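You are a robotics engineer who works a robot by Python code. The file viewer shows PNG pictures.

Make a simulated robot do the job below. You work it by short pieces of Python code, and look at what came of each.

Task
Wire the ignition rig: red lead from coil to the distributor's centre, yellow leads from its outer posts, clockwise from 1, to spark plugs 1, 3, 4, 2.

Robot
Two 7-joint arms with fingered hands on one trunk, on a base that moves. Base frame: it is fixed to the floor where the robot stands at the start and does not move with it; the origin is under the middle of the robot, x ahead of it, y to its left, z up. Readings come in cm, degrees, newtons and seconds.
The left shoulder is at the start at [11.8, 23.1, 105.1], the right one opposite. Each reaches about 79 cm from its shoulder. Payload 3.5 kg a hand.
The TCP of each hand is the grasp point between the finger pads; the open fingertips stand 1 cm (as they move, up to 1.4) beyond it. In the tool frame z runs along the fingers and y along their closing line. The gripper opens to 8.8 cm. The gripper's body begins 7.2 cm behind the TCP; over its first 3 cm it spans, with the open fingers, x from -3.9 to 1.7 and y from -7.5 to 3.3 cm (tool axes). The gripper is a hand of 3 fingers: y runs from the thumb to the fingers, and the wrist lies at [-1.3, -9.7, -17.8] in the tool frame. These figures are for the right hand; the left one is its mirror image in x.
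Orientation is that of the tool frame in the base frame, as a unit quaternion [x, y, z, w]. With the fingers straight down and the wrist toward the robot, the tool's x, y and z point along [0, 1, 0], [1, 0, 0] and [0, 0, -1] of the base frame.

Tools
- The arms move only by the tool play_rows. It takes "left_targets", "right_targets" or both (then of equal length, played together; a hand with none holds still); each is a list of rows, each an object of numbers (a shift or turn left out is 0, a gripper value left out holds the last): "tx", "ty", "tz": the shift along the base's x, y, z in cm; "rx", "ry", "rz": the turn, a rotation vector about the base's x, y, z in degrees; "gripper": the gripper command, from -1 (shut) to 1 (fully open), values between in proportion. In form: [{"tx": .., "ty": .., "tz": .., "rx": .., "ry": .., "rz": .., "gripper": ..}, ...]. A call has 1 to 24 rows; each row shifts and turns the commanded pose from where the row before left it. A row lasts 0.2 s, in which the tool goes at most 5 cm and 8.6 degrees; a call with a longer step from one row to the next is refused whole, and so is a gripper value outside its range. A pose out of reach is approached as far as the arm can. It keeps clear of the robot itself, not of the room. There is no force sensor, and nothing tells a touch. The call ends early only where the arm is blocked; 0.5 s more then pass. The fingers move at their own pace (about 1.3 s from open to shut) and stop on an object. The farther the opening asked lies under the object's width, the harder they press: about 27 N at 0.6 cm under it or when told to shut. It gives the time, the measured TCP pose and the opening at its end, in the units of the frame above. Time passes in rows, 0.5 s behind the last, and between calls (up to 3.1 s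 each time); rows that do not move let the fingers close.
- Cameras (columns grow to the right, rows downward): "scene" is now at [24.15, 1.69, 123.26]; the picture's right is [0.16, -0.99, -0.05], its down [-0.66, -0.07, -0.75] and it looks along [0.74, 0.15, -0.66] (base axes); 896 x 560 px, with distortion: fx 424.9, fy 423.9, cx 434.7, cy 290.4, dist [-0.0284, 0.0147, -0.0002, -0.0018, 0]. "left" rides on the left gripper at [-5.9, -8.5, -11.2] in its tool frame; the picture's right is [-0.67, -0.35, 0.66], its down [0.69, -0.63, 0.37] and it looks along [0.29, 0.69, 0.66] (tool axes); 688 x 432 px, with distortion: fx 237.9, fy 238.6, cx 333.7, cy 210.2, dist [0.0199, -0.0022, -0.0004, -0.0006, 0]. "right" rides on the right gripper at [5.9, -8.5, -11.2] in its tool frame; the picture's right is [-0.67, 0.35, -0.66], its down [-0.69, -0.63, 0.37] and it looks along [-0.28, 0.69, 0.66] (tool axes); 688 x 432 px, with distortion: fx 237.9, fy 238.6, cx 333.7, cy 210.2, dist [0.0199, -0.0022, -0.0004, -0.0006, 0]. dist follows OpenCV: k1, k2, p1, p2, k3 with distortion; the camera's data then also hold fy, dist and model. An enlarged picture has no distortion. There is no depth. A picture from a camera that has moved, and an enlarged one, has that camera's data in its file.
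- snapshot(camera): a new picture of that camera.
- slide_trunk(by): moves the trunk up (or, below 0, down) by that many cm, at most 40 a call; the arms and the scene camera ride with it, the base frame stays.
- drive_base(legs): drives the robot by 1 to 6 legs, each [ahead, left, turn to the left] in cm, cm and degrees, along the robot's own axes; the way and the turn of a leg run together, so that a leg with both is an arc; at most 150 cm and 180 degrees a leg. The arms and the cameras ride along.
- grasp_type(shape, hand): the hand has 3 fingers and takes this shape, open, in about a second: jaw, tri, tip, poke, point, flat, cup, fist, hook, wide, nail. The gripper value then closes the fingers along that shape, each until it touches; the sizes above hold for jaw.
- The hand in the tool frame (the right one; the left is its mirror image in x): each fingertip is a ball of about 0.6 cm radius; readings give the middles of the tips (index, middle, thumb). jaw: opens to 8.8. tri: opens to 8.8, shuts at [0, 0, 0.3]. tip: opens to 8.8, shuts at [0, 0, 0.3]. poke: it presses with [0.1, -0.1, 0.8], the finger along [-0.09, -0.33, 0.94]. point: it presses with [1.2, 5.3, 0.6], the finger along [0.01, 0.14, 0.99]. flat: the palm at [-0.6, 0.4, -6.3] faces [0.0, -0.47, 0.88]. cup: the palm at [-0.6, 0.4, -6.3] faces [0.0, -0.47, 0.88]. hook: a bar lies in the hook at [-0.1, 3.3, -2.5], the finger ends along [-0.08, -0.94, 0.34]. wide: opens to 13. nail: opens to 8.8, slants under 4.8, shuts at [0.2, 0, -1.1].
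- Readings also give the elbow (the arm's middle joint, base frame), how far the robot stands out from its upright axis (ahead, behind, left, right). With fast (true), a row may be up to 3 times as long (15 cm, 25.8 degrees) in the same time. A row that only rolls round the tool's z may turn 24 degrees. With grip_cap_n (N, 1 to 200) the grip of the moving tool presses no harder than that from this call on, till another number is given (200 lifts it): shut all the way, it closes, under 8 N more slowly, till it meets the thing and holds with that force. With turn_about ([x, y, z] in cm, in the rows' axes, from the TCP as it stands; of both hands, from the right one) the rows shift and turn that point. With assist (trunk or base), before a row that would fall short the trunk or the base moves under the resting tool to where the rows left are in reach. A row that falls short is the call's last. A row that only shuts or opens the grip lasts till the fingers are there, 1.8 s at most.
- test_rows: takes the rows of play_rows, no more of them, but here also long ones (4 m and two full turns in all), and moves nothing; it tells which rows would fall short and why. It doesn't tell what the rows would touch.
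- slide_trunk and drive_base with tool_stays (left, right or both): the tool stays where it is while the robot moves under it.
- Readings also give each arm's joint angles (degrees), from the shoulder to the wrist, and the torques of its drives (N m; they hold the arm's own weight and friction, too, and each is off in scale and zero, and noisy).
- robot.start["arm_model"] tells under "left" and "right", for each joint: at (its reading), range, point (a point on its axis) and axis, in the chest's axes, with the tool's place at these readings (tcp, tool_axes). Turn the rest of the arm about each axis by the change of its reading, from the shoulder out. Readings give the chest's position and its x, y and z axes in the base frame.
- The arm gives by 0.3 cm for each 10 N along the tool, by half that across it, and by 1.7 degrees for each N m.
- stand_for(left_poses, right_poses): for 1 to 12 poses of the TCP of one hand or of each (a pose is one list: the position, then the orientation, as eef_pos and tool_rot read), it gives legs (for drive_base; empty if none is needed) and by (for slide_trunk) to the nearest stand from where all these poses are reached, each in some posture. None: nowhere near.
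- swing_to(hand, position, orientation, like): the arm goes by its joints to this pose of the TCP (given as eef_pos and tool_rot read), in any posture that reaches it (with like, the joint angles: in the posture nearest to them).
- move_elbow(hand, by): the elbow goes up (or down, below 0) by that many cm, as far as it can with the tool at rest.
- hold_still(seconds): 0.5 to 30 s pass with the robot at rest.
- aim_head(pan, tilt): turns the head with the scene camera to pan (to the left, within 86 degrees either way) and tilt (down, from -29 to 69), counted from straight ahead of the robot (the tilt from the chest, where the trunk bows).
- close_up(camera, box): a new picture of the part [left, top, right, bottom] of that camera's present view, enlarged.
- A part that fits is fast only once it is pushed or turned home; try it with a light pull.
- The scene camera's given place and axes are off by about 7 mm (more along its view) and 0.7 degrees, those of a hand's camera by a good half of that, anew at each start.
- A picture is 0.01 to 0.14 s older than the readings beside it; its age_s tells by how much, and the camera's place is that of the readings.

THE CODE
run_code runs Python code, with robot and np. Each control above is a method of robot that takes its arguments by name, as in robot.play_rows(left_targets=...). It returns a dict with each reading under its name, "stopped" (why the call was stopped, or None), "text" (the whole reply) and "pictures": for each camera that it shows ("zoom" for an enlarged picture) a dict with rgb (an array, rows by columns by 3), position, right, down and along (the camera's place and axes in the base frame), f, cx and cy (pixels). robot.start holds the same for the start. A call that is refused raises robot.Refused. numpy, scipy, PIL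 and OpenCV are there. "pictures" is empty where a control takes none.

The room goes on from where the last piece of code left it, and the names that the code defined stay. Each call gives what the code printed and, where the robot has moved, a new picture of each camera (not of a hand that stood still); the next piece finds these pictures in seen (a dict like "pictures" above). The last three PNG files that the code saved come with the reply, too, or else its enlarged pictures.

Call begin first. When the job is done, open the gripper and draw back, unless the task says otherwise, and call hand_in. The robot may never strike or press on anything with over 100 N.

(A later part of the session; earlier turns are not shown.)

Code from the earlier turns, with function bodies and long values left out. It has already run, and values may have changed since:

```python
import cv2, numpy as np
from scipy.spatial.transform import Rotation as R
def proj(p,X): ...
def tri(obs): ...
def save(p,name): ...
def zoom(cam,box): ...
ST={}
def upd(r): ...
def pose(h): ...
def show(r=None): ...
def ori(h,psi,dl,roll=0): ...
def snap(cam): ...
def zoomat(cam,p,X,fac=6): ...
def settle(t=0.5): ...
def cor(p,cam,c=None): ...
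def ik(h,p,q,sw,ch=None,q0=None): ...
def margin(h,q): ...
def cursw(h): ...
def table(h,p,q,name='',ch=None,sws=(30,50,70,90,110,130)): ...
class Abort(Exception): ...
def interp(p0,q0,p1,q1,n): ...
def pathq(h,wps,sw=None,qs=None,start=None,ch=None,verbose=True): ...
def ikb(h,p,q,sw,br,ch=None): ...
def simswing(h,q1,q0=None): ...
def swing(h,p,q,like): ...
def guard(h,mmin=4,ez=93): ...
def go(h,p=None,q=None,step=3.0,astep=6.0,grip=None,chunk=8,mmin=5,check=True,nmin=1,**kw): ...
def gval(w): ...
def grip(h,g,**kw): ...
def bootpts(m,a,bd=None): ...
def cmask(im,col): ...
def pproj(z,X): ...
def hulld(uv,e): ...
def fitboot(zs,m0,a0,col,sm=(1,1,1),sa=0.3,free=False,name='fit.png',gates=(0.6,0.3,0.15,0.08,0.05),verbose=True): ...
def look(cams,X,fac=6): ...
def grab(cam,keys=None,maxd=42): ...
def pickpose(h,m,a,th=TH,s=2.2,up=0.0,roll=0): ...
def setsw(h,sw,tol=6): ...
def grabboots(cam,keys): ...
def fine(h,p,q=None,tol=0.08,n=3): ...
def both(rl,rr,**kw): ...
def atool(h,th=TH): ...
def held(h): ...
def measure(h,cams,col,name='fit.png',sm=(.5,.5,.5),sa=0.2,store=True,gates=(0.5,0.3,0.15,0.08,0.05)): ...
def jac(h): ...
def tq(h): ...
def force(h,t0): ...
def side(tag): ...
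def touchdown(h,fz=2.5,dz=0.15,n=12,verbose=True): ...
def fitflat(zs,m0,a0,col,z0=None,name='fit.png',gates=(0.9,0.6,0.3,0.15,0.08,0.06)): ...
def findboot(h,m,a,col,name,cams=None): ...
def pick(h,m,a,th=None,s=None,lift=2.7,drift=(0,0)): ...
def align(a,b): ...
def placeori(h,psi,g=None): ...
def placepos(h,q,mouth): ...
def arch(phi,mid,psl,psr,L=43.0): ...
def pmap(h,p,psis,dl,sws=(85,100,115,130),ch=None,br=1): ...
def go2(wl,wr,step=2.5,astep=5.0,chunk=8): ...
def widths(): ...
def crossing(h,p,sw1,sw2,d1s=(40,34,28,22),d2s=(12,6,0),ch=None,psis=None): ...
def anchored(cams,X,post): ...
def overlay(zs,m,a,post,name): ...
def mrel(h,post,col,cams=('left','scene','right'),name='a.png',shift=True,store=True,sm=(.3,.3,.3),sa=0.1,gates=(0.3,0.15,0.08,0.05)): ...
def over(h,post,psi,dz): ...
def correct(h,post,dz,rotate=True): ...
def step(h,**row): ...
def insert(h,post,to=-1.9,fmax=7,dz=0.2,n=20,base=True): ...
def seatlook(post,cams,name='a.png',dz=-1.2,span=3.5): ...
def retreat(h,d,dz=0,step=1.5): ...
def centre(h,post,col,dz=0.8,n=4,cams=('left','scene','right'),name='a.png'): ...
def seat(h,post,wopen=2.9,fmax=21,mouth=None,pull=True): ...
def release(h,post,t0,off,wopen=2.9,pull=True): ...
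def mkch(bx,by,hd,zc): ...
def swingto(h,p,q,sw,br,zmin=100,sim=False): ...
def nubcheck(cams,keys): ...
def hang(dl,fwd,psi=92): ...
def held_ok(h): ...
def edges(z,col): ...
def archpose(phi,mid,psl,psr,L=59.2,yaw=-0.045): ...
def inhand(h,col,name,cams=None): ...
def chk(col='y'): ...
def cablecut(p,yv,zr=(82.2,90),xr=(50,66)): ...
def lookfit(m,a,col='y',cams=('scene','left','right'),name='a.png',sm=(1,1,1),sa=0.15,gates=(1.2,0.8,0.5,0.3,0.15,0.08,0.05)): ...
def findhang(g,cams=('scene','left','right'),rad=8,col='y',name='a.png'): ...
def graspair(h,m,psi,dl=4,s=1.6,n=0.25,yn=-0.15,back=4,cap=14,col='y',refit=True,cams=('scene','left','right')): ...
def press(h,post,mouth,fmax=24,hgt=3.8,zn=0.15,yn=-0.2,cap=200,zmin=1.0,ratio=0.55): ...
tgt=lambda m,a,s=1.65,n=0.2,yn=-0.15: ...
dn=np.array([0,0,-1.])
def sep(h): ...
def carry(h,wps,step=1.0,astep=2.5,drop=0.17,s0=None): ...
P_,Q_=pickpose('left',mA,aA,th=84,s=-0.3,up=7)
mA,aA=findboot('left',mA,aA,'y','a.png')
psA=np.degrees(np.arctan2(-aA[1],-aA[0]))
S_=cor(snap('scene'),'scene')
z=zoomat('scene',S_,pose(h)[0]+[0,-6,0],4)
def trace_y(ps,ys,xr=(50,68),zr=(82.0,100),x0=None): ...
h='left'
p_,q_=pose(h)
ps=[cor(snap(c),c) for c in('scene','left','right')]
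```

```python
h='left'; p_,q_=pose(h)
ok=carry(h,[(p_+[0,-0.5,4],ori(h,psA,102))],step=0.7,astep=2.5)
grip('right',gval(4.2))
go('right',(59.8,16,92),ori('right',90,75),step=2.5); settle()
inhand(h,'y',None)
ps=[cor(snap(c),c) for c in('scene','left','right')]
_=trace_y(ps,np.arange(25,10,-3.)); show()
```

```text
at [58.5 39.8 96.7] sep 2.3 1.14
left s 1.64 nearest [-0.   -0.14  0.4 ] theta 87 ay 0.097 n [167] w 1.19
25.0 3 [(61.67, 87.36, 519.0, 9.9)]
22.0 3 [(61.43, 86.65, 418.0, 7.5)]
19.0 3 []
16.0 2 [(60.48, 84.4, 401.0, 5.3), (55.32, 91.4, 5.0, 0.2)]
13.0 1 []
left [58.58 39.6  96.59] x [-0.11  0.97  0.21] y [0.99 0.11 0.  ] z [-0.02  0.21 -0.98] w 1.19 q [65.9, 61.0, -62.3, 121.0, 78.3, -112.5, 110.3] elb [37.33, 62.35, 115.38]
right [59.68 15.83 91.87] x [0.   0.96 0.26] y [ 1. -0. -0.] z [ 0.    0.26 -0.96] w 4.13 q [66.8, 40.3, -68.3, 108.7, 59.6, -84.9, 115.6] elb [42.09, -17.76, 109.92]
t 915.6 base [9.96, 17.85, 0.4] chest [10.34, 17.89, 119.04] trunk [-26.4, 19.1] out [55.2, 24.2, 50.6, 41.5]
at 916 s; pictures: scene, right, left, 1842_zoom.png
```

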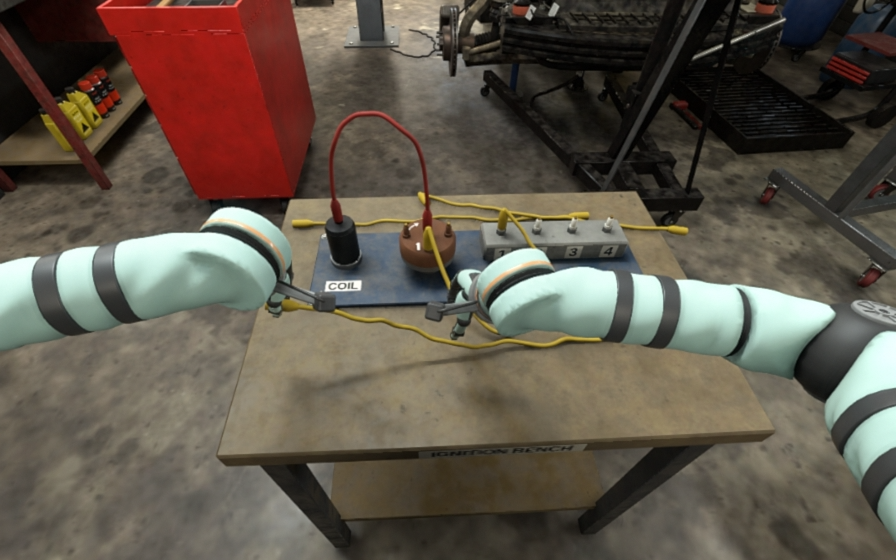

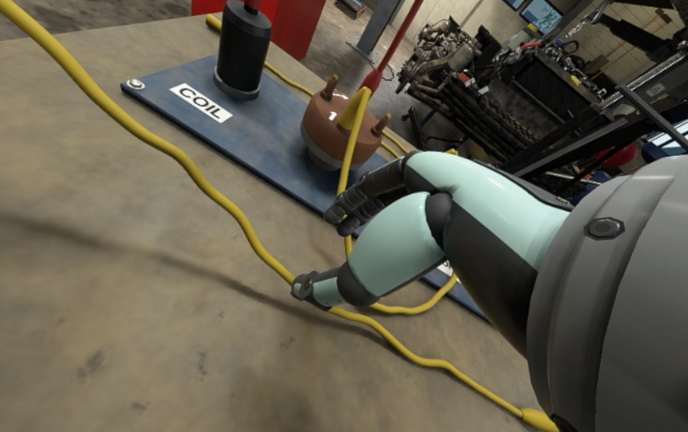

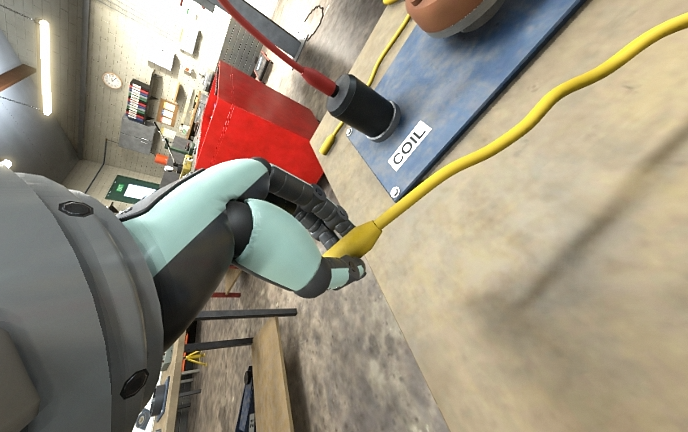

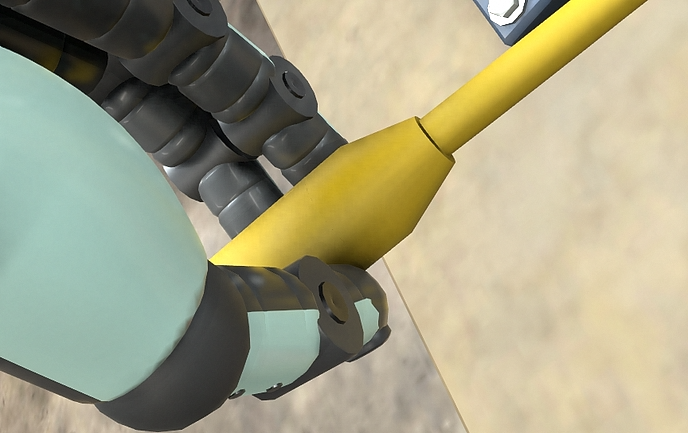

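```python
go('right',(59.9,16.5,86),step=1.5); t0=tq('right'); go('right',(59.9,16.5,83.7),step=0.7); settle(); print(force('right',t0))
pr=cor(snap('right'),'right'); ps=[cor(zoomat('scene',cor(snap('scene'),'scene'),np.array([60,18,85.]),4),'scene'),cor(snap('left'),'left'),pr]
_=trace_y(ps,np.arange(24,14,-1.5),xr=(56,64)); show(); print(ST['right_fingertips'])
save(zoomat('right',pr,pose('right')[0]+[0,0,1.5],3)['rgb'],'a.png'); save(ps[0]['rgb'],'b.png')
```

```text
[ 1.8   1.54 -2.25]
24.0 3 [(60.13, 89.35, 230.0, 4.5)]
22.5 3 [(62.1, 86.47, 7.0, 0.3), (60.27, 88.74, 232.0, 3.8)]
21.0 3 [(61.67, 85.92, 315.0, 5.4)]
19.5 3 [(62.43, 83.53, 96.0, 2.9)]
18.0 3 []
16.5 2 [(61.39, 96.61, 9.0, 0.1)]
15.0 2 [(61.32, 94.15, 160.0, 1.5)]
left [58.57 39.6  96.59] x [-0.11  0.97  0.21] y [0.99 0.11 0.  ] z [-0.02  0.21 -0.98] w 1.12 q [65.9, 61.0, -62.3, 121.0, 78.3, -112.5, 110.3] elb [37.33, 62.35, 115.38]
right [59.89 16.63 83.84] x [0.   0.96 0.26] y [ 1. -0. -0.] z [ 0.    0.26 -0.96] w 4.13 q [59.5, 34.7, -71.8, 99.7, 46.6, -75.9, 112.5] elb [40.63, -16.13, 105.3]
t 918.6 base [9.96, 17.85, 0.4] chest [10.33, 17.89, 119.04] trunk [-26.4, 19.1] out [55.4, 24.2, 50.6, 39.9]
[[0.49, 2.72, 0.36], [-0.87, 2.68, 0.39], [-0.03, -2.68, 0.41]]
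at 919 s; pictures: scene, right, a.png, b.png
```

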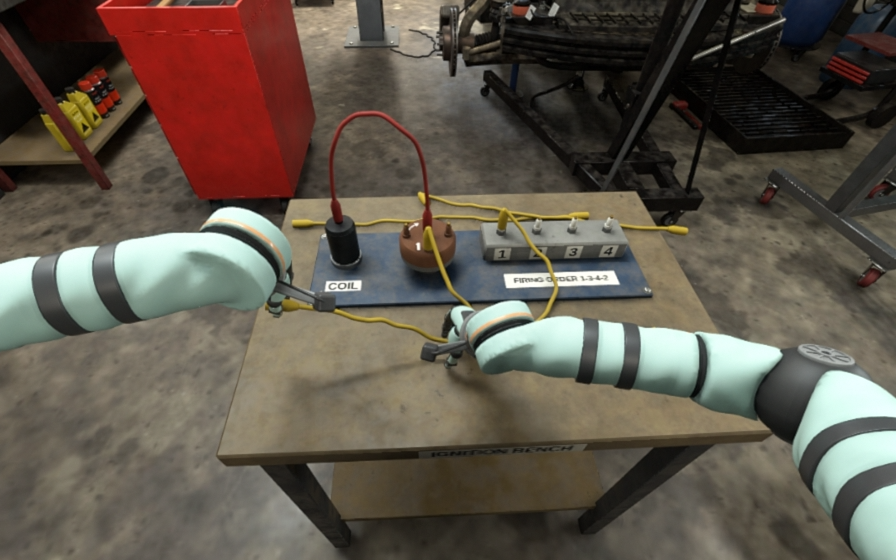

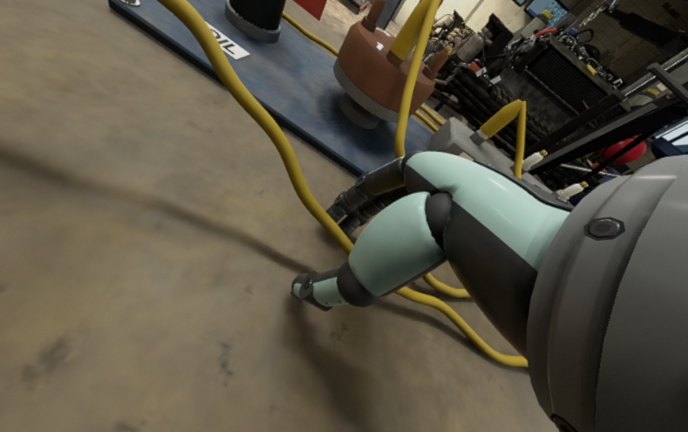

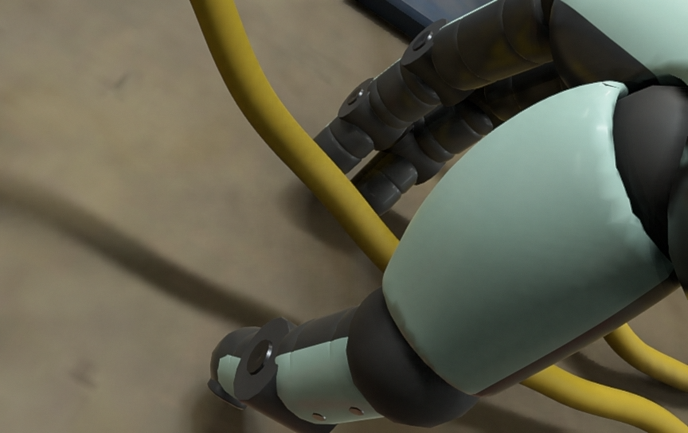

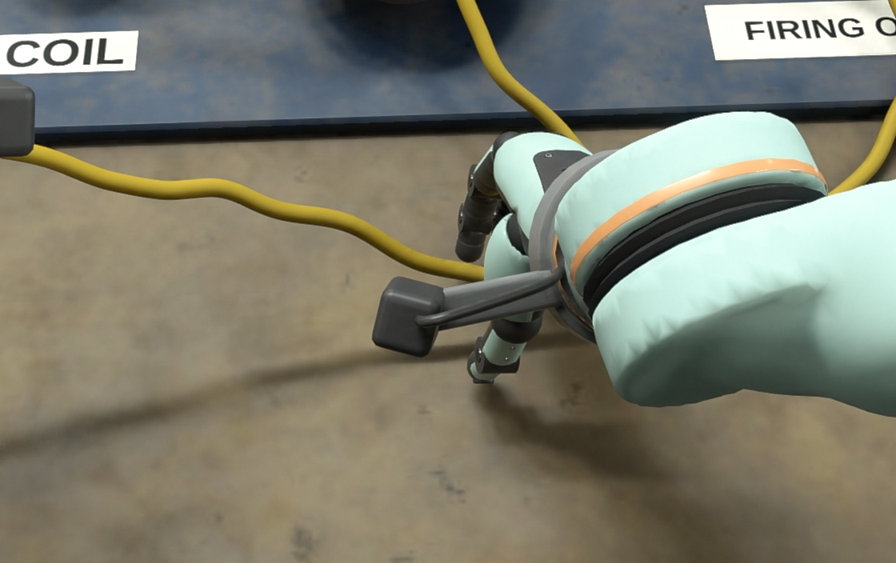

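```python
go('right',(60.6,16.6,83.4),step=0.5,check=False); settle()
grip('right',-0.98,grip_cap_n=4); settle(1); print(ST['right_gripper_width'],ST['right_fingertips'],sep('left'))
pr=cor(snap('right'),'right'); save(zoomat('right',pr,pose('right')[0]+[0,0,1.5],3)['rgb'],'a.png')
save(zoomat('scene',cor(snap('scene'),'scene'),np.array([60,18,85.]),4)['rgb'],'b.png'); show()
```

```text
0.0 [[0.58, 0.29, 0.38], [-0.87, 0.02, 0.31], [-0.05, -0.46, 0.24]] 2.39
left [58.57 39.6  96.59] x [-0.11  0.97  0.21] y [0.99 0.11 0.  ] z [-0.02  0.21 -0.98] w 1.12 q [65.9, 61.0, -62.3, 121.0, 78.3, -112.5, 110.3] elb [37.33, 62.35, 115.38]
right [60.55 16.52 83.39] x [0.   0.96 0.26] y [ 1. -0. -0.] z [ 0.    0.26 -0.96] w 0.0 q [59.6, 34.1, -71.9, 97.5, 46.2, -74.2, 111.3] elb [40.86, -15.74, 105.22]
t 922.7 base [9.96, 17.85, 0.4] chest [10.33, 17.89, 119.04] trunk [-26.4, 19.1] out [54.1, 24.2, 50.6, 39.7]
at 923 s; pictures: scene, right, a.png, b.png
```

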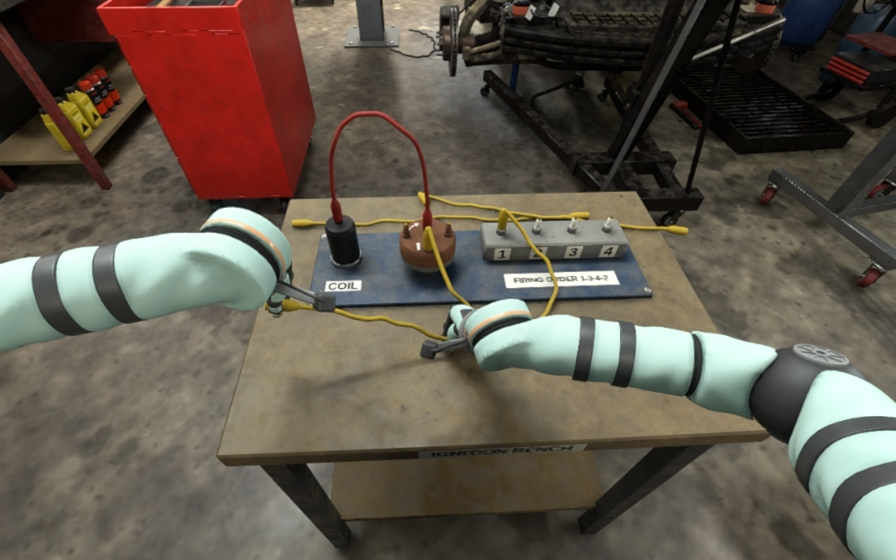

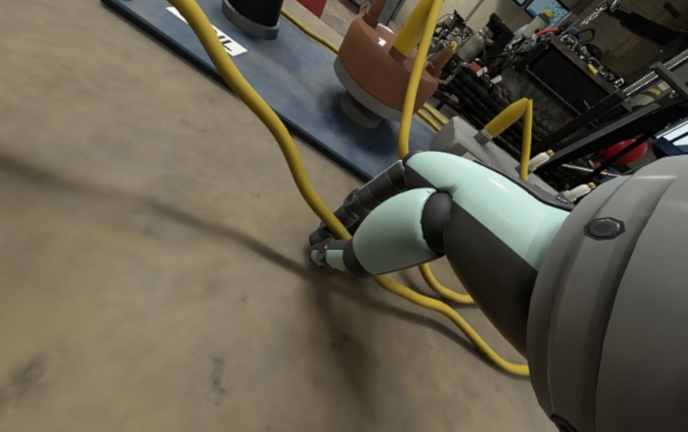

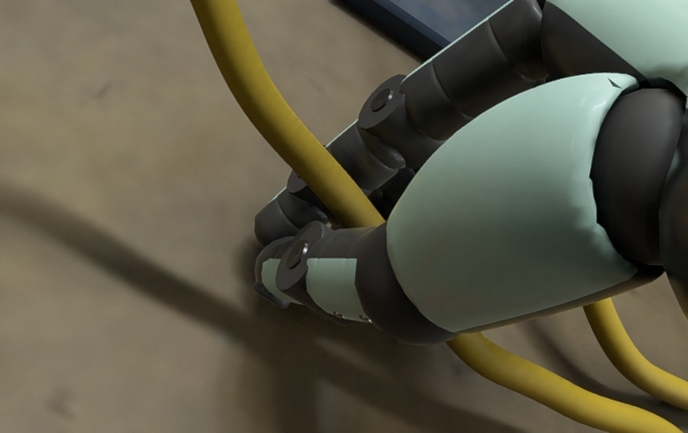

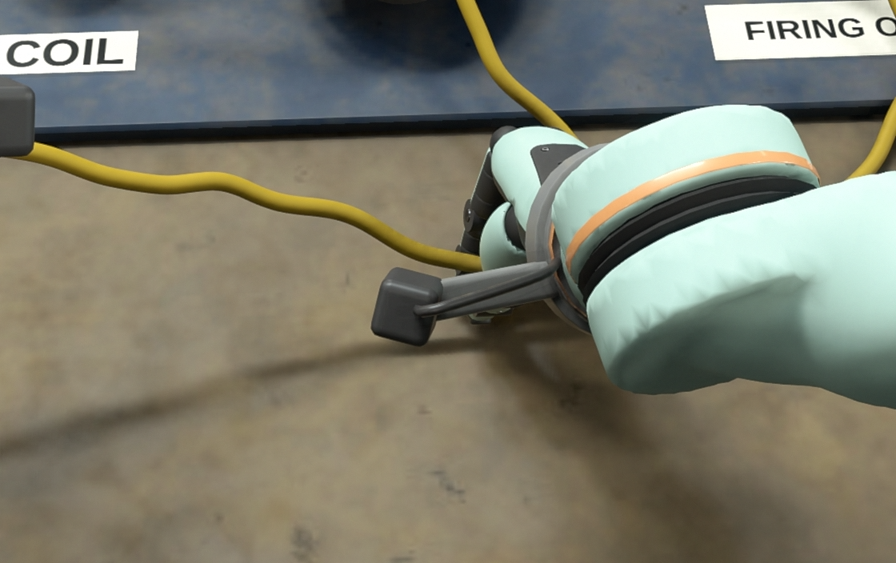

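```python
go2(((58.5,41,88),ori('left',psA,97)),((60.3,17,85),ori('right',90,82)),step=0.9,astep=2.5)
go('left',(58.5,41.2,83.6),ori('left',psA,92),step=0.8,astep=2.5); print(sep('left'))
grip('left',gval(3.6),grip_cap_n=200); settle()
go('left',(58.3,43,91),step=1.5); go('left',(57,50,101),ori('left',-85,80),step=2.5)
go('right',(60,17,95),ori('right',90,90),step=0.8,astep=2); settle(1); show(); print(ST['right_fingertips'])
```

```text
2.36
left [ 56.96  49.94 100.99] x [-0.09  0.98 -0.17] y [1.   0.09 0.  ] z [ 0.02 -0.17 -0.99] w 3.27 q [51.8, 93.8, -50.2, 122.7, 81.8, -59.9, 79.3] elb [24.08, 70.72, 122.59]
right [60.03 17.19 95.  ] x [-0.01  1.   -0.  ] y [1.   0.01 0.  ] z [ 0. -0. -1.] w 0.0 q [76.4, 32.6, -69.7, 104.1, 73.5, -106.7, 119.1] elb [44.82, -12.21, 112.83]
t 938.0 base [9.96, 17.85, 0.4] chest [10.14, 17.87, 118.88] trunk [-26.4, 19.1] out [53.4, 24.2, 59.8, 35.7]
[[0.58, 0.29, 0.38], [-0.87, 0.02, 0.31], [-0.05, -0.46, 0.24]]
at 938 s; pictures: scene, right, left
```

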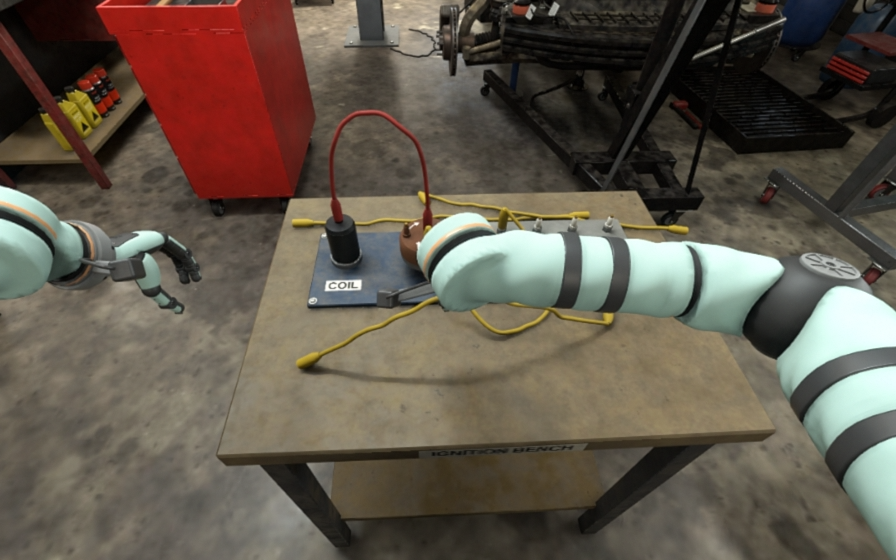

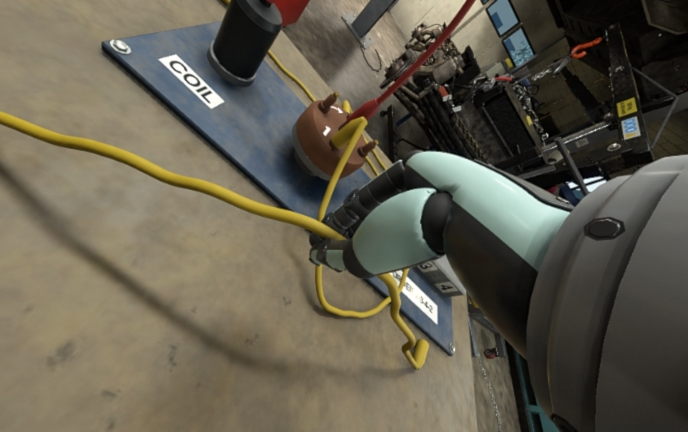

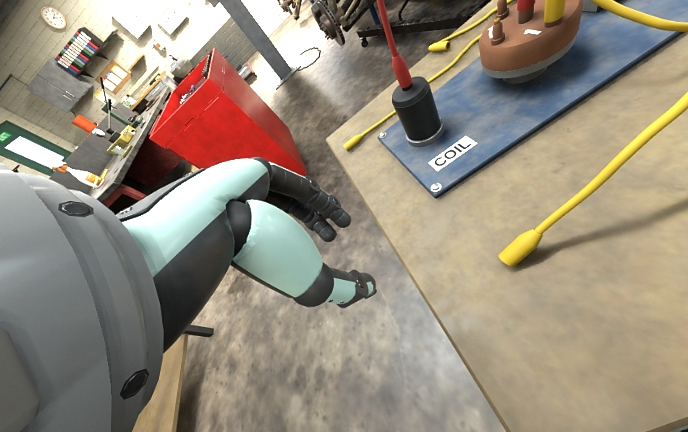

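```python
s1=zoom('scene',[540,280,660,355]); 
go('right',(60,14,104),ori('right',90,92),step=0.8,astep=2); settle(1)
go('right',(60,12,112),ori('right',90,95),step=0.8,astep=2); settle(2); show(); print(ST['right_fingertips']); save(s1,'a.png')
```

```text
left [ 56.96  49.93 100.99] x [-0.09  0.98 -0.17] y [1.   0.09 0.  ] z [ 0.02 -0.17 -0.99] w 3.27 q [51.8, 93.8, -50.2, 122.6, 81.8, -59.9, 79.3] elb [24.08, 70.72, 122.59]
right [ 59.95  12.08 112.04] x [-0.    1.   -0.09] y [ 1.  0. -0.] z [-0.   -0.09 -1.  ] w 0.0 q [96.0, 45.2, -63.4, 107.4, 104.6, -120.0, 117.8] elb [44.61, -15.71, 125.26]
t 947.7 base [9.96, 17.85, 0.4] chest [10.14, 17.85, 118.88] trunk [-26.4, 19.1] out [53.5, 24.2, 59.7, 39.3]
[[0.58, 0.29, 0.38], [-0.87, 0.02, 0.31], [-0.05, -0.46, 0.24]]
at 948 s; pictures: scene, right, a.png
```

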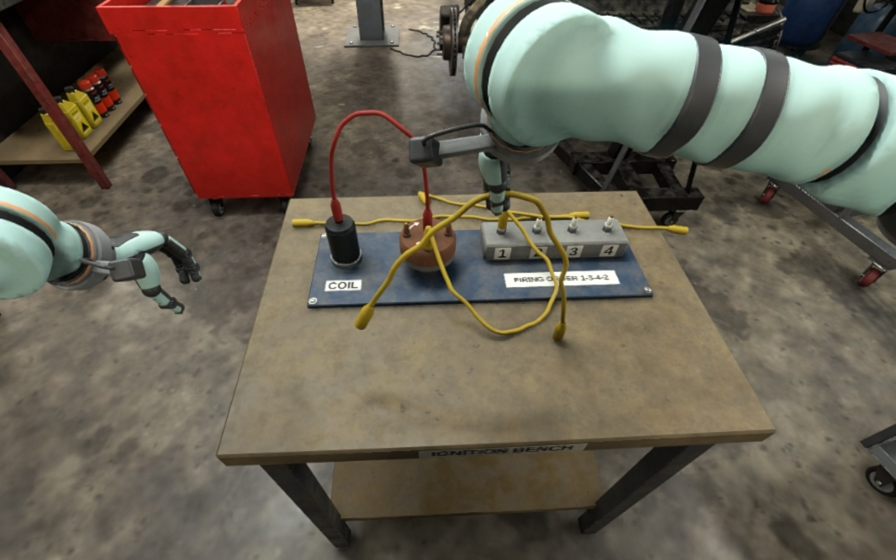

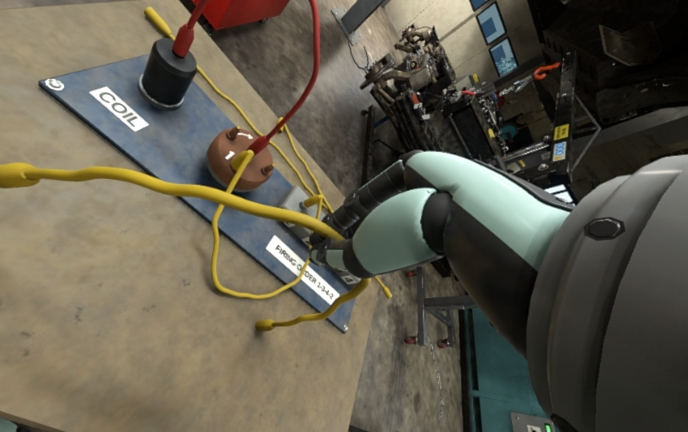

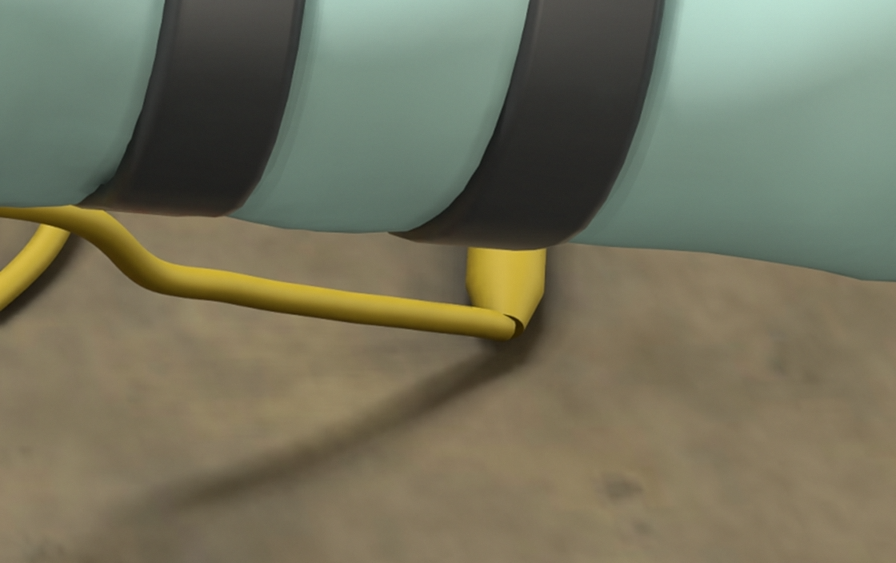

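```python
q=ori('left',-45,5)
swingto('left',np.array([58,50,103.]),q,105,+1,sim=True)
swingto('left',np.array([58,50,103.]),q,105,+1,zmin=95)
grip('left',gval(3.2)); settle(1); show()
```

```text
swing left [ 11.  88. -37. 126. 122.  47.  18.] tcp box [53.88 39.04 99.83] [ 58.    50.   104.57]
swing left [ 11.  88. -37. 126. 122.  47.  18.] tcp box [53.88 39.04 99.83] [ 58.    50.   104.57]
  -> [10.5, 88.8, -36.1, 126.9, 122.6, 47.6, 17.4]
left [ 58.04  49.97 103.04] x [-0.06  0.06 -1.  ] y [ 0.71  0.71 -0.  ] z [ 0.71 -0.7  -0.09] w 3.06 q [10.5, 88.6, -36.3, 126.8, 122.5, 47.6, 17.4] elb [18.45, 71.92, 116.14]
right [ 59.92  11.93 112.01] x [-0.    1.   -0.09] y [ 1.  0. -0.] z [-0.   -0.09 -1.  ] w 0.0 q [95.4, 44.9, -62.3, 107.4, 105.0, -121.3, 118.1] elb [44.49, -15.54, 125.01]
t 954.7 base [9.96, 17.85, 0.4] chest [10.4, 18.01, 118.76] trunk [-26.4, 19.1] out [53.4, 24.2, 60.5, 39.3]
at 955 s; pictures: scene, left
```

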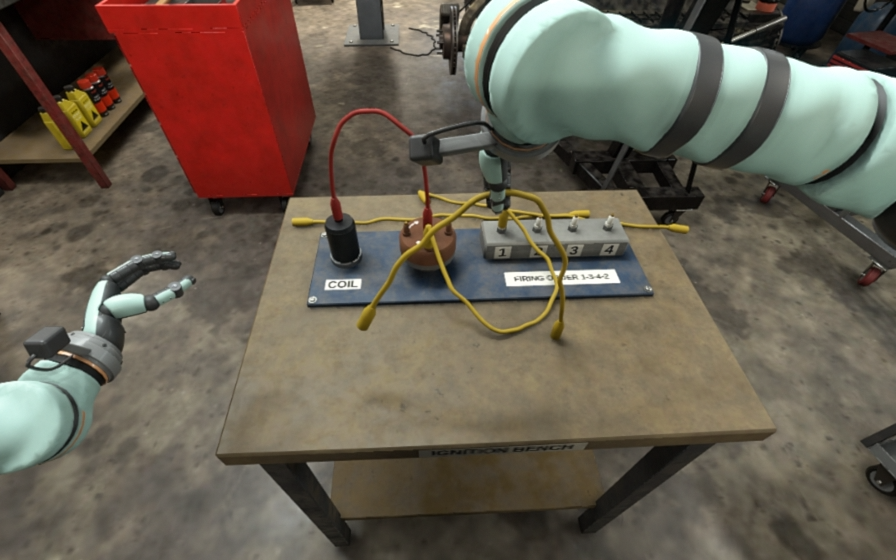

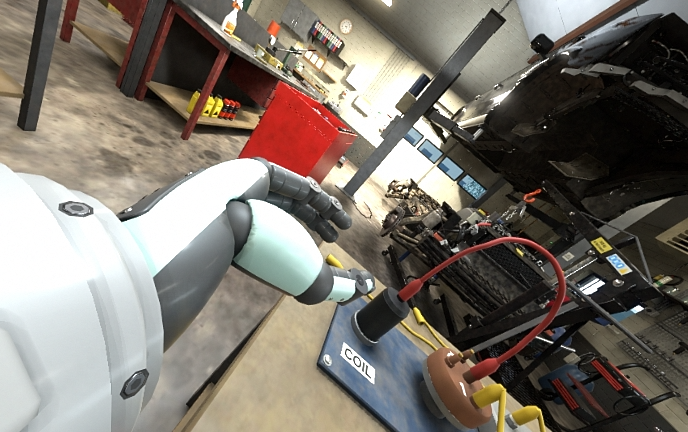

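```python
S_=cor(snap('scene'),'scene'); R_=cor(snap('right'),'right')
c1,e1=tri([(S_,366,318),(R_,15,175)]); c2,e2=tri([(S_,557,330),(R_,264,325)]); print(c1,e1,c2,e2)
go('left',(56,38,97),ori('left',-45,5),step=2); settle(1)
a0=np.array([0,0.35,-0.93]); m1,a1=lookfit(c1+2*a0,a0,'y',name='a.png',sa=0.4)
m2,a2=lookfit(c2+2*dn,dn,'y',cams=('scene','right'),name='b.png',sa=0.4)
show()
```

```text
[56.98 28.06 95.08] [0.11 0.11] [62.28 -0.87 85.18] [0.13 0.13]
mouth [56.66 28.62 93.78] axis [-0.104, 0.436, -0.894] n [152, 218, 7] 
mouth [62.74 -1.02 82.64] axis [0.0, -0.001, -1.0] n [125, 122] 
left [55.81 37.98 96.97] x [-0.06  0.06 -1.  ] y [ 0.71  0.7  -0.  ] z [ 0.7  -0.71 -0.09] w 3.08 q [16.1, 63.2, -48.5, 129.6, 118.0, 62.0, -12.6] elb [20.98, 67.55, 103.58]
right [ 59.92  11.9  112.01] x [-0.    1.   -0.09] y [ 1.  0. -0.] z [-0.   -0.09 -1.  ] w 0.0 q [95.4, 44.9, -62.3, 107.4, 105.0, -121.3, 118.1] elb [44.49, -15.54, 125.01]
t 958.0 base [9.96, 17.85, 0.4] chest [10.39, 17.98, 118.76] trunk [-26.4, 19.1] out [53.4, 24.2, 56.6, 39.3]
at 958 s; pictures: scene, left, a.png, b.png
```

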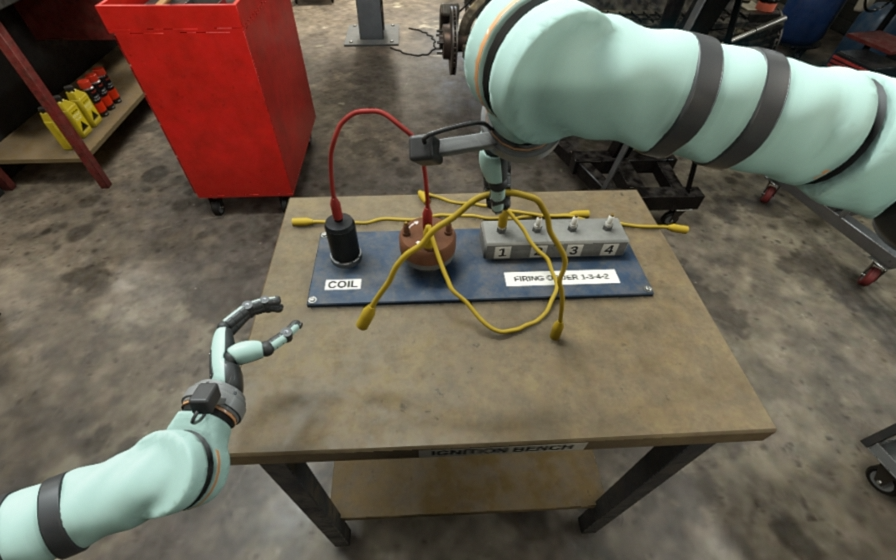

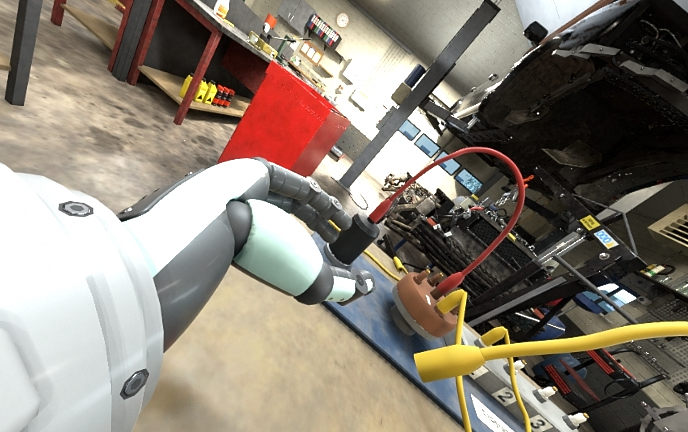

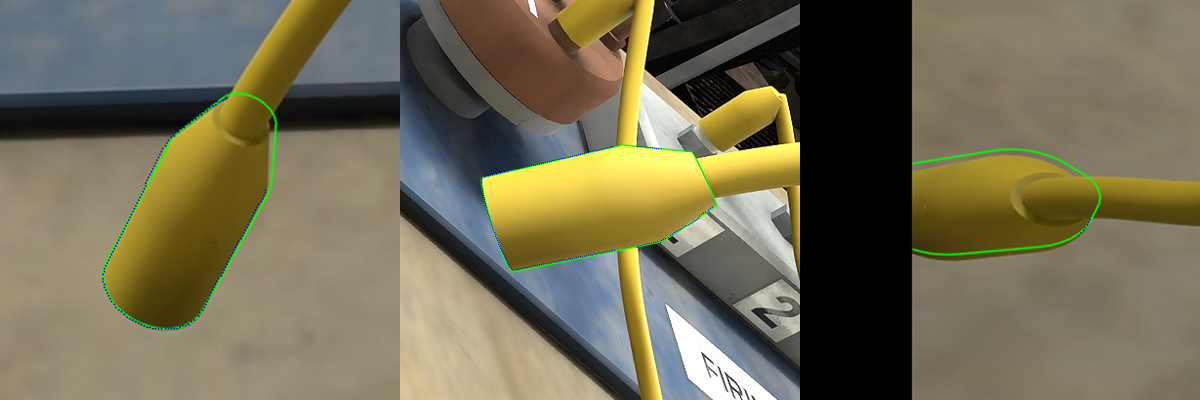

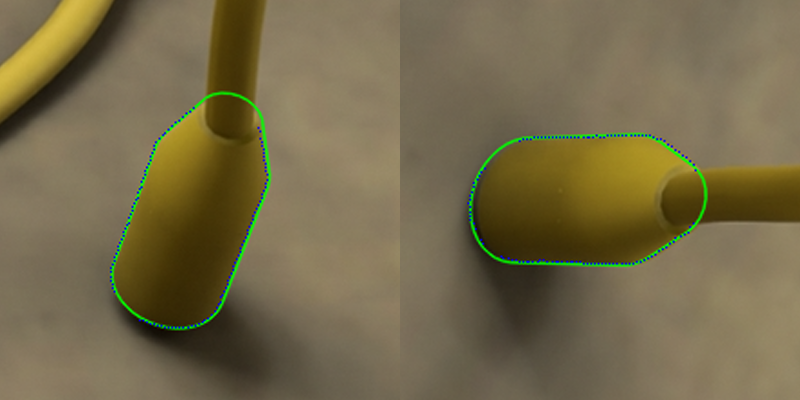

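```python
for b in [(16,18),(16,12),(19,14)]:
    for zc in (119,124):
        ch=mkch(b[0],b[1],0,zc); print('base',b,zc)
        for P,ps,dl in [((63,12,116),60,100),((63,18.5,116),60,105),((73.7,14.4,116),60,105),((73.7,14.4,112),60,105),((73.7,14.4,112),70,100)]:
            s=''
            for sw in (75,90,105):
                r=ik('right',np.array(P,float),ori('right',ps,dl),sw,ch)
                s+=' | '+(str(np.round(r[0][0]).astype(int).tolist()).replace(' ','')+f' m{margin("right",r[0][0]):.0f}' if r and r[0] else 'None')
            print('  R',P,ps,dl,s)
        for P,ps,dl in [((79.2,23.9,92.6),-42,4),((68,28,99),-45,25)]:
            r=ik('left',np.array(P,float),ori('left',ps,dl),100,ch); print('  L',P,np.round(r[0][1]).astype(int).tolist() if r and r[0] else None)
```

```text
base (16, 18) 119
  R (63, 12, 116) 60 100  | None | None | [114,38,-77,97,137,-144,160] m12
  R (63, 18.5, 116) 60 105  | None | None | [116,23,-76,81,146,-156,166] m6
  R (73.7, 14.4, 116) 60 105  | [102,16,-53,56,112,-160,139] m4 | [107,19,-67,56,114,-145,132] m19 | [114,21,-81,56,119,-132,126] m32
  R (73.7, 14.4, 112) 60 105  | [97,16,-55,60,107,-155,138] m9 | [104,20,-68,60,111,-142,133] m22 | [110,21,-82,60,116,-129,128] m35
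  R (73.7, 14.4, 112) 70 100  | [94,22,-55,72,99,-142,126] m22 | [102,27,-68,72,104,-129,123] m35 | [110,29,-82,72,109,-116,119] m48
  L (79.2, 23.9, 92.6) [68, 33, -94, 81, 129, 78, 8]
  L (68, 28, 99) [74, 56, -91, 124, 148, 92, -27]
base (16, 18) 124
  R (63, 12, 116) 60 100  | None | [98,34,-66,99,145,-169,-178] m-6 | [109,37,-80,100,129,-138,159] m13
  R (63, 18.5, 116) 60 105  | None | None | [111,22,-79,84,136,-147,163] m9
  R (73.7, 14.4, 116) 60 105  | [96,16,-56,60,105,-153,136] m11 | [102,19,-69,60,109,-140,132] m24 | [109,21,-83,60,115,-127,127] m37
  R (73.7, 14.4, 112) 60 105  | [92,15,-58,61,99,-147,135] m17 | [99,19,-71,62,105,-135,132] m29 | [106,20,-84,62,111,-124,128] m40
  R (73.7, 14.4, 112) 70 100  | [89,22,-57,73,92,-135,124] m29 | [97,26,-71,74,98,-123,123] m41 | [105,28,-84,74,103,-111,120] m51
  L (79.2, 23.9, 92.6) [64, 27, -96, 69, 125, 74, 16]
  L (68, 28, 99) [69, 52, -94, 118, 142, 89, -22]
base (16, 12) 119
  R (63, 12, 116) 60 100  | None | None | [115,27,-76,86,139,-147,163] m9
  R (63, 18.5, 116) 60 105  | None | None | [118,11,-75,65,144,-156,163] m8
  R (73.7, 14.4, 116) 60 105  | [109,2,-52,35,95,-145,123] m19 | [113,5,-66,35,106,-138,121] m26 | [117,6,-79,35,116,-130,119] m29
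  R (73.7, 14.4, 112) 60 105  | [104,3,-54,41,95,-144,126] m20 | [108,6,-68,41,105,-136,125] m28 | [113,7,-81,41,114,-128,122] m30
  R (73.7, 14.4, 112) 70 100  | [99,12,-55,58,94,-137,122] m27 | [105,15,-68,58,101,-127,121] m37 | [112,17,-81,59,109,-117,118] m40
  L (79.2, 23.9, 92.6) [64, 42, -91, 85, 125, 72, 11]
  L (68, 28, 99) [66, 67, -84, 127, 150, 80, -25]
base (16, 12) 124
  R (63, 12, 116) 60 100  | None | [101,23,-67,89,146,-172,-175] m-8 | [111,26,-79,89,131,-140,162] m10
  R (63, 18.5, 116) 60 105  | None | None | [113,10,-78,68,135,-148,160] m12
  R (73.7, 14.4, 116) 60 105  | [102,3,-55,40,93,-142,125] m22 | [107,5,-68,41,103,-134,124] m28 | [112,7,-81,41,112,-126,121] m30
  R (73.7, 14.4, 112) 60 105  | [98,3,-57,43,90,-138,126] m26 | [103,5,-70,43,100,-131,125] m28 | [108,7,-83,44,110,-122,123] m30
  R (73.7, 14.4, 112) 70 100  | [94,11,-58,60,88,-132,121] m32 | [100,14,-71,60,96,-122,121] m37 | [107,16,-84,60,104,-112,119] m39
  L (79.2, 23.9, 92.6) [60, 36, -92, 74, 120, 69, 19]
  L (68, 28, 99) [61, 62, -87, 120, 143, 78, -21]
base (19, 14) 119
  R (63, 12, 116) 60 100  | None | None | [115,32,-75,97,146,-152,173] m-1
  R (63, 18.5, 116) 60 105  | None | None | [117,17,-74,78,157,-166,180] m-8
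  R (73.7, 14.4, 116) 60 105  | None | [109,15,-66,58,123,-154,145] m10 | [115,17,-79,58,125,-139,136] m25
  R (73.7, 14.4, 112) 60 105  | [99,11,-55,61,123,-171,158] m-7 | [105,15,-68,61,118,-150,144] m14 | [112,17,-81,61,121,-135,137] m29
  R (73.7, 14.4, 112) 70 100  | [96,18,-55,73,107,-151,138] m13 | [103,22,-67,73,109,-135,132] m29 | [111,24,-81,74,112,-121,128] m43
  L (79.2, 23.9, 92.6) [65, 41, -93, 91, 124, 81, 6]
  L (68, 28, 99) [68, 65, -89, 132, 144, 90, -27]
base (19, 14) 124
  R (63, 12, 116) 60 100  | None | None | [110,31,-78,99,136,-144,171] m1
  R (63, 18.5, 116) 60 105  | None | None | [113,16,-78,81,143,-154,172] m-0
  R (73.7, 14.4, 116) 60 105  | [97,11,-56,61,117,-166,153] m-2 | [104,15,-68,61,116,-147,143] m17 | [111,17,-81,61,120,-133,136] m31
  R (73.7, 14.4, 112) 60 105  | [93,11,-58,63,108,-157,148] m7 | [100,14,-71,63,111,-142,142] m22 | [107,16,-83,63,115,-129,136] m35
  R (73.7, 14.4, 112) 70 100  | [90,17,-58,75,98,-143,135] m21 | [98,21,-70,75,102,-130,132] m34 | [107,23,-83,75,107,-116,128] m44
  L (79.2, 23.9, 92.6) [60, 35, -95, 81, 119, 78, 13]
  L (68, 28, 99) [63, 60, -92, 125, 138, 88, -23]
at 958 s; pictures: none, as the robot has not moved
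```

```python
r=upd(robot.slide_trunk(by=4)); print(r['stopped'])
r=upd(robot.drive_base(legs=[[6,-2,0]])); print(r['stopped'])
setsw('right',102)
go('left',(58,40,101),step=2)
pS,qS=pose('right'); print(pS)
go('right',(65,13,114.5),ori('right',80,95),step=0.8,astep=2); settle(2.5)
pS,qS=pose('right')
g=pS+R.from_euler('z',-10,degrees=True).apply(np.array([56.66,28.62,93.78])-[59.92,11.9,112.01]); ag=R.from_euler('z',-10,degrees=True).apply(a1)
print(g,ag); m1,a1=lookfit(g,ag,'y',name='a.png',sa=0.3); show()
```

```text
None
None
right sw 106 [106.8, 47.9, -81.1, 105.2, 102.7, -100.2, 111.4]
[ 66.11  10.12 115.96]
[64.59 30.09 96.37] [-0.03  0.45 -0.89]
mouth [74.32 20.81 91.34] axis [-0.365, 0.275, -0.889] n [26, 127, 7] 
left [ 57.94  40.11 101.07] x [-0.06  0.06 -1.  ] y [ 0.71  0.7  -0.  ] z [ 0.7  -0.71 -0.08] w 3.08 q [5.4, 69.8, -44.8, 130.9, 112.1, 57.6, -2.0] elb [21.73, 67.53, 110.67]
right [ 64.9   13.06 114.6 ] x [ 0.17  0.98 -0.09] y [ 0.99 -0.17 -0.  ] z [-0.02 -0.09 -1.  ] w 0.0 q [111.4, 40.3, -86.7, 102.1, 107.3, -104.7, 127.4] elb [48.28, -12.72, 136.74]
t 966.7 base [16.32, 15.8, 0.6] chest [15.07, 15.98, 123.06] trunk [-30.6, 14.8] out [52.4, 25.8, 58.8, 34.6]
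at 967 s; pictures: scene, right, left, a.png
```

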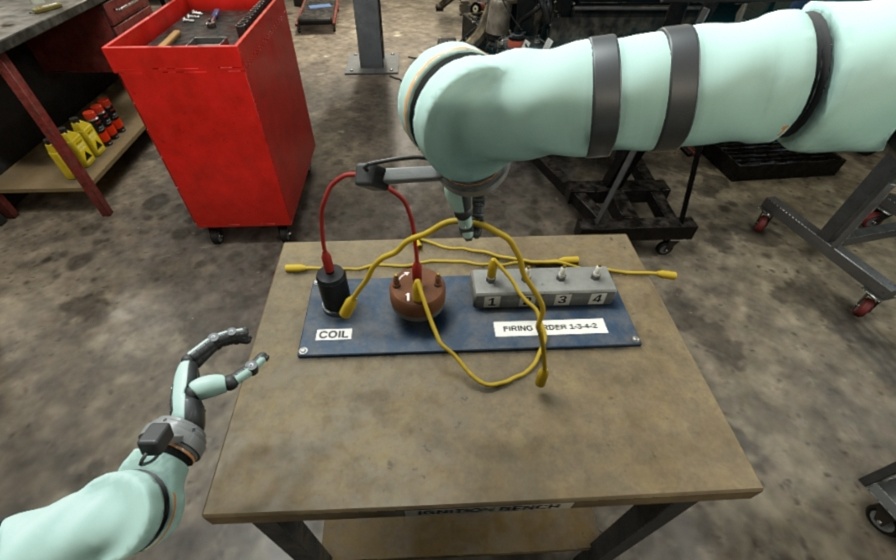

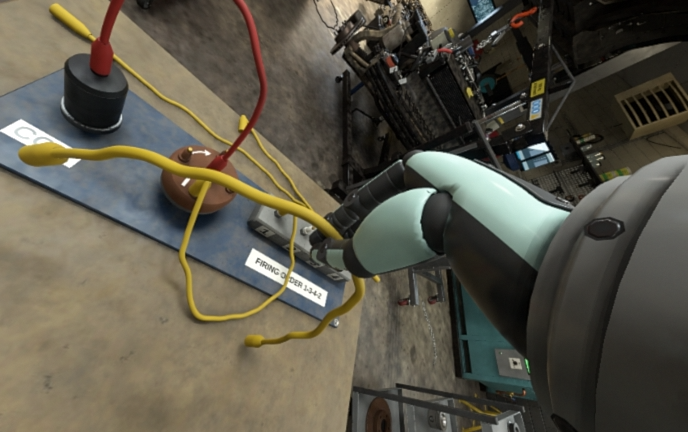

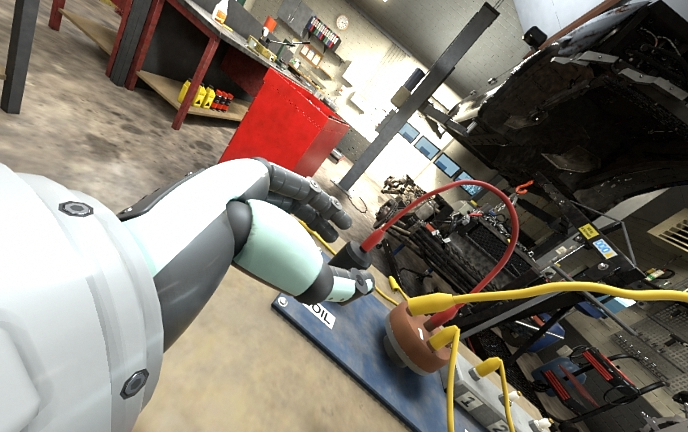

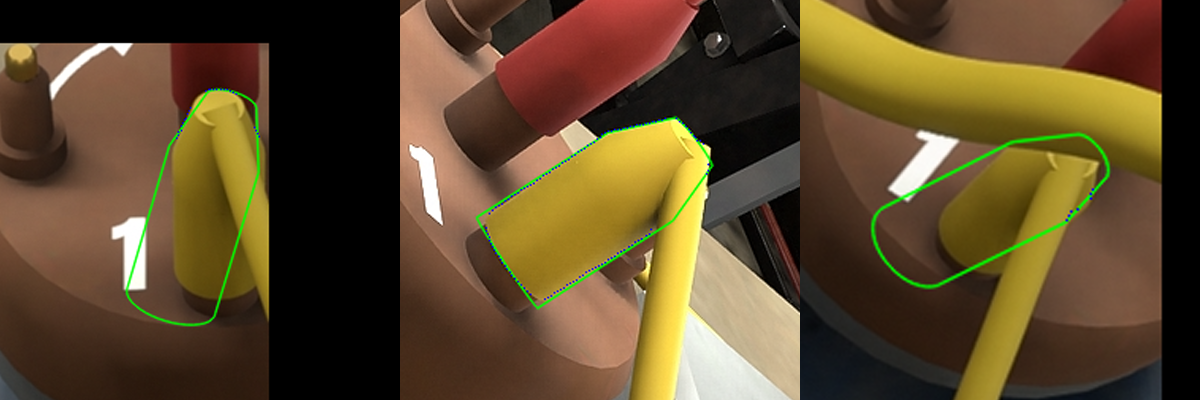

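```python
S_=cor(snap('scene'),'scene'); R_=cor(snap('right'),'right'); L_=cor(snap('left'),'left')
c1,e1=tri([(S_,347,308),(R_,45,155),(L_,430,303)]); print(c1,e1)
m1,a1=lookfit(c1+1.9*ag,ag,'y',name='a.png',sm=(.5,.5,.5),sa=0.3,gates=(0.6,0.3,0.15,0.08,0.05))
def gripori(h,a,psi,th=86):
    a=np.array(a,float); a/=np.linalg.norm(a); q=ori(h,psi,90-th)
    return align(dn,a)*q
qg=gripori('left',a1,-48); print(qg.as_matrix().T)
for sw in(90,105,120):
    r=ik('left',m1-1.6*a1,qg,sw); print(sw,np.round(r[0][1]),margin('left',r[0][1]))
```

```text
[66.68 29.52 98.72] [0.17 0.13 0.06]
mouth [67.3  30.28 97.  ] axis [0.114, 0.425, -0.898] n [152, 194, 113] 
[[ 0.07  0.47 -0.88]
 [ 0.72  0.59  0.37]
 [ 0.69 -0.66 -0.3 ]]
90 [ 46.  55. -79. 113. 114.  76. -28.] 30.654724793161463
105 [ 61.  55. -98. 113. 113.  87. -22.] 30.629429037720485
120 [  74.   52. -115.  113.  113.   98.  -16.] 30.908639274263308
at 971 s; pictures: a.png
```

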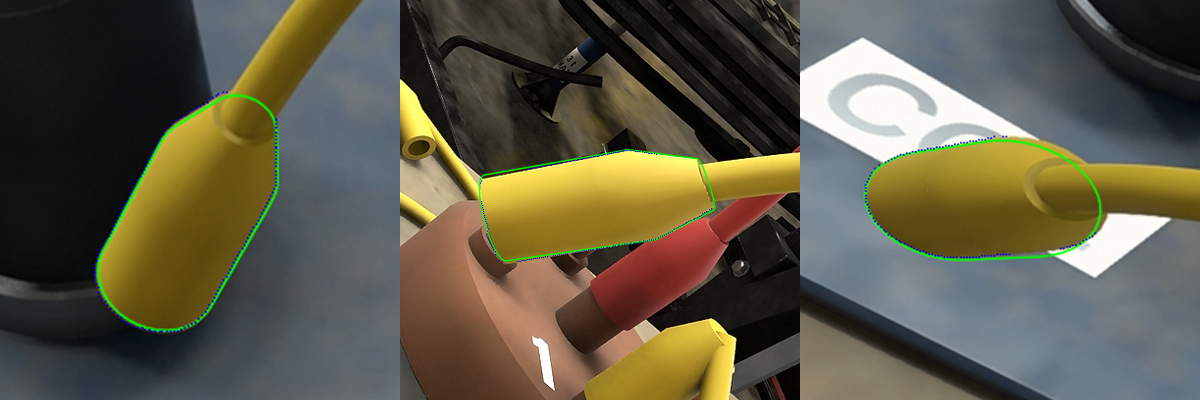

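```python
h='left'; grip(h,gval(3.0))
def gtgt(m,a,q,s=1.65,n=0.22,yn=-0.12): return m-a*s-q.apply([0,yn,n])
z=qg.apply([0,0,1])
go(h,gtgt(m1,a1,qg)-6*z,qg,step=2,astep=4)
go(h,gtgt(m1,a1,qg)-3*z+qg.apply([0,-0.5,0]),qg,step=1); settle(1.5)
for i in range(2):
    m1,a1=lookfit(m1,a1,'y',name='b.png',sm=(.4,.4,.4),sa=0.1,gates=(0.5,0.3,0.15,0.08)); settle(0.7)
mm,aa=lookfit(m1,a1,'y',('left',),name='a.png',sm=(.25,.25,.25),sa=0.02,gates=(0.4,0.3,0.15,0.08,0.05))
show()
```

```text
mouth [67.68 30.23 96.85] axis [0.083, 0.432, -0.898] n [151, 165, 163] 
mouth [67.67 30.22 96.86] axis [0.082, 0.431, -0.899] n [151, 169, 167] 
mouth [67.8  30.19 96.85] axis [0.093, 0.431, -0.898] n [168] 
left [64.8  31.35 99.14] x [ 0.06  0.48 -0.88] y [0.72 0.59 0.37] z [ 0.69 -0.65 -0.31] w 2.9 q [23.5, 52.7, -54.3, 119.3, 116.1, 60.7, -38.6] elb [30.14, 61.8, 105.11]
right [ 64.95  12.99 114.54] x [ 0.17  0.98 -0.09] y [ 0.99 -0.17 -0.  ] z [-0.02 -0.09 -1.  ] w 0.0 q [111.5, 40.4, -86.7, 102.1, 107.4, -104.7, 127.5] elb [48.28, -12.72, 136.74]
t 977.3 base [16.32, 15.8, 0.6] chest [15.09, 15.96, 123.07] trunk [-30.6, 14.8] out [52.4, 25.8, 52.8, 34.6]
at 977 s; pictures: scene, left, b.png, a.png
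```

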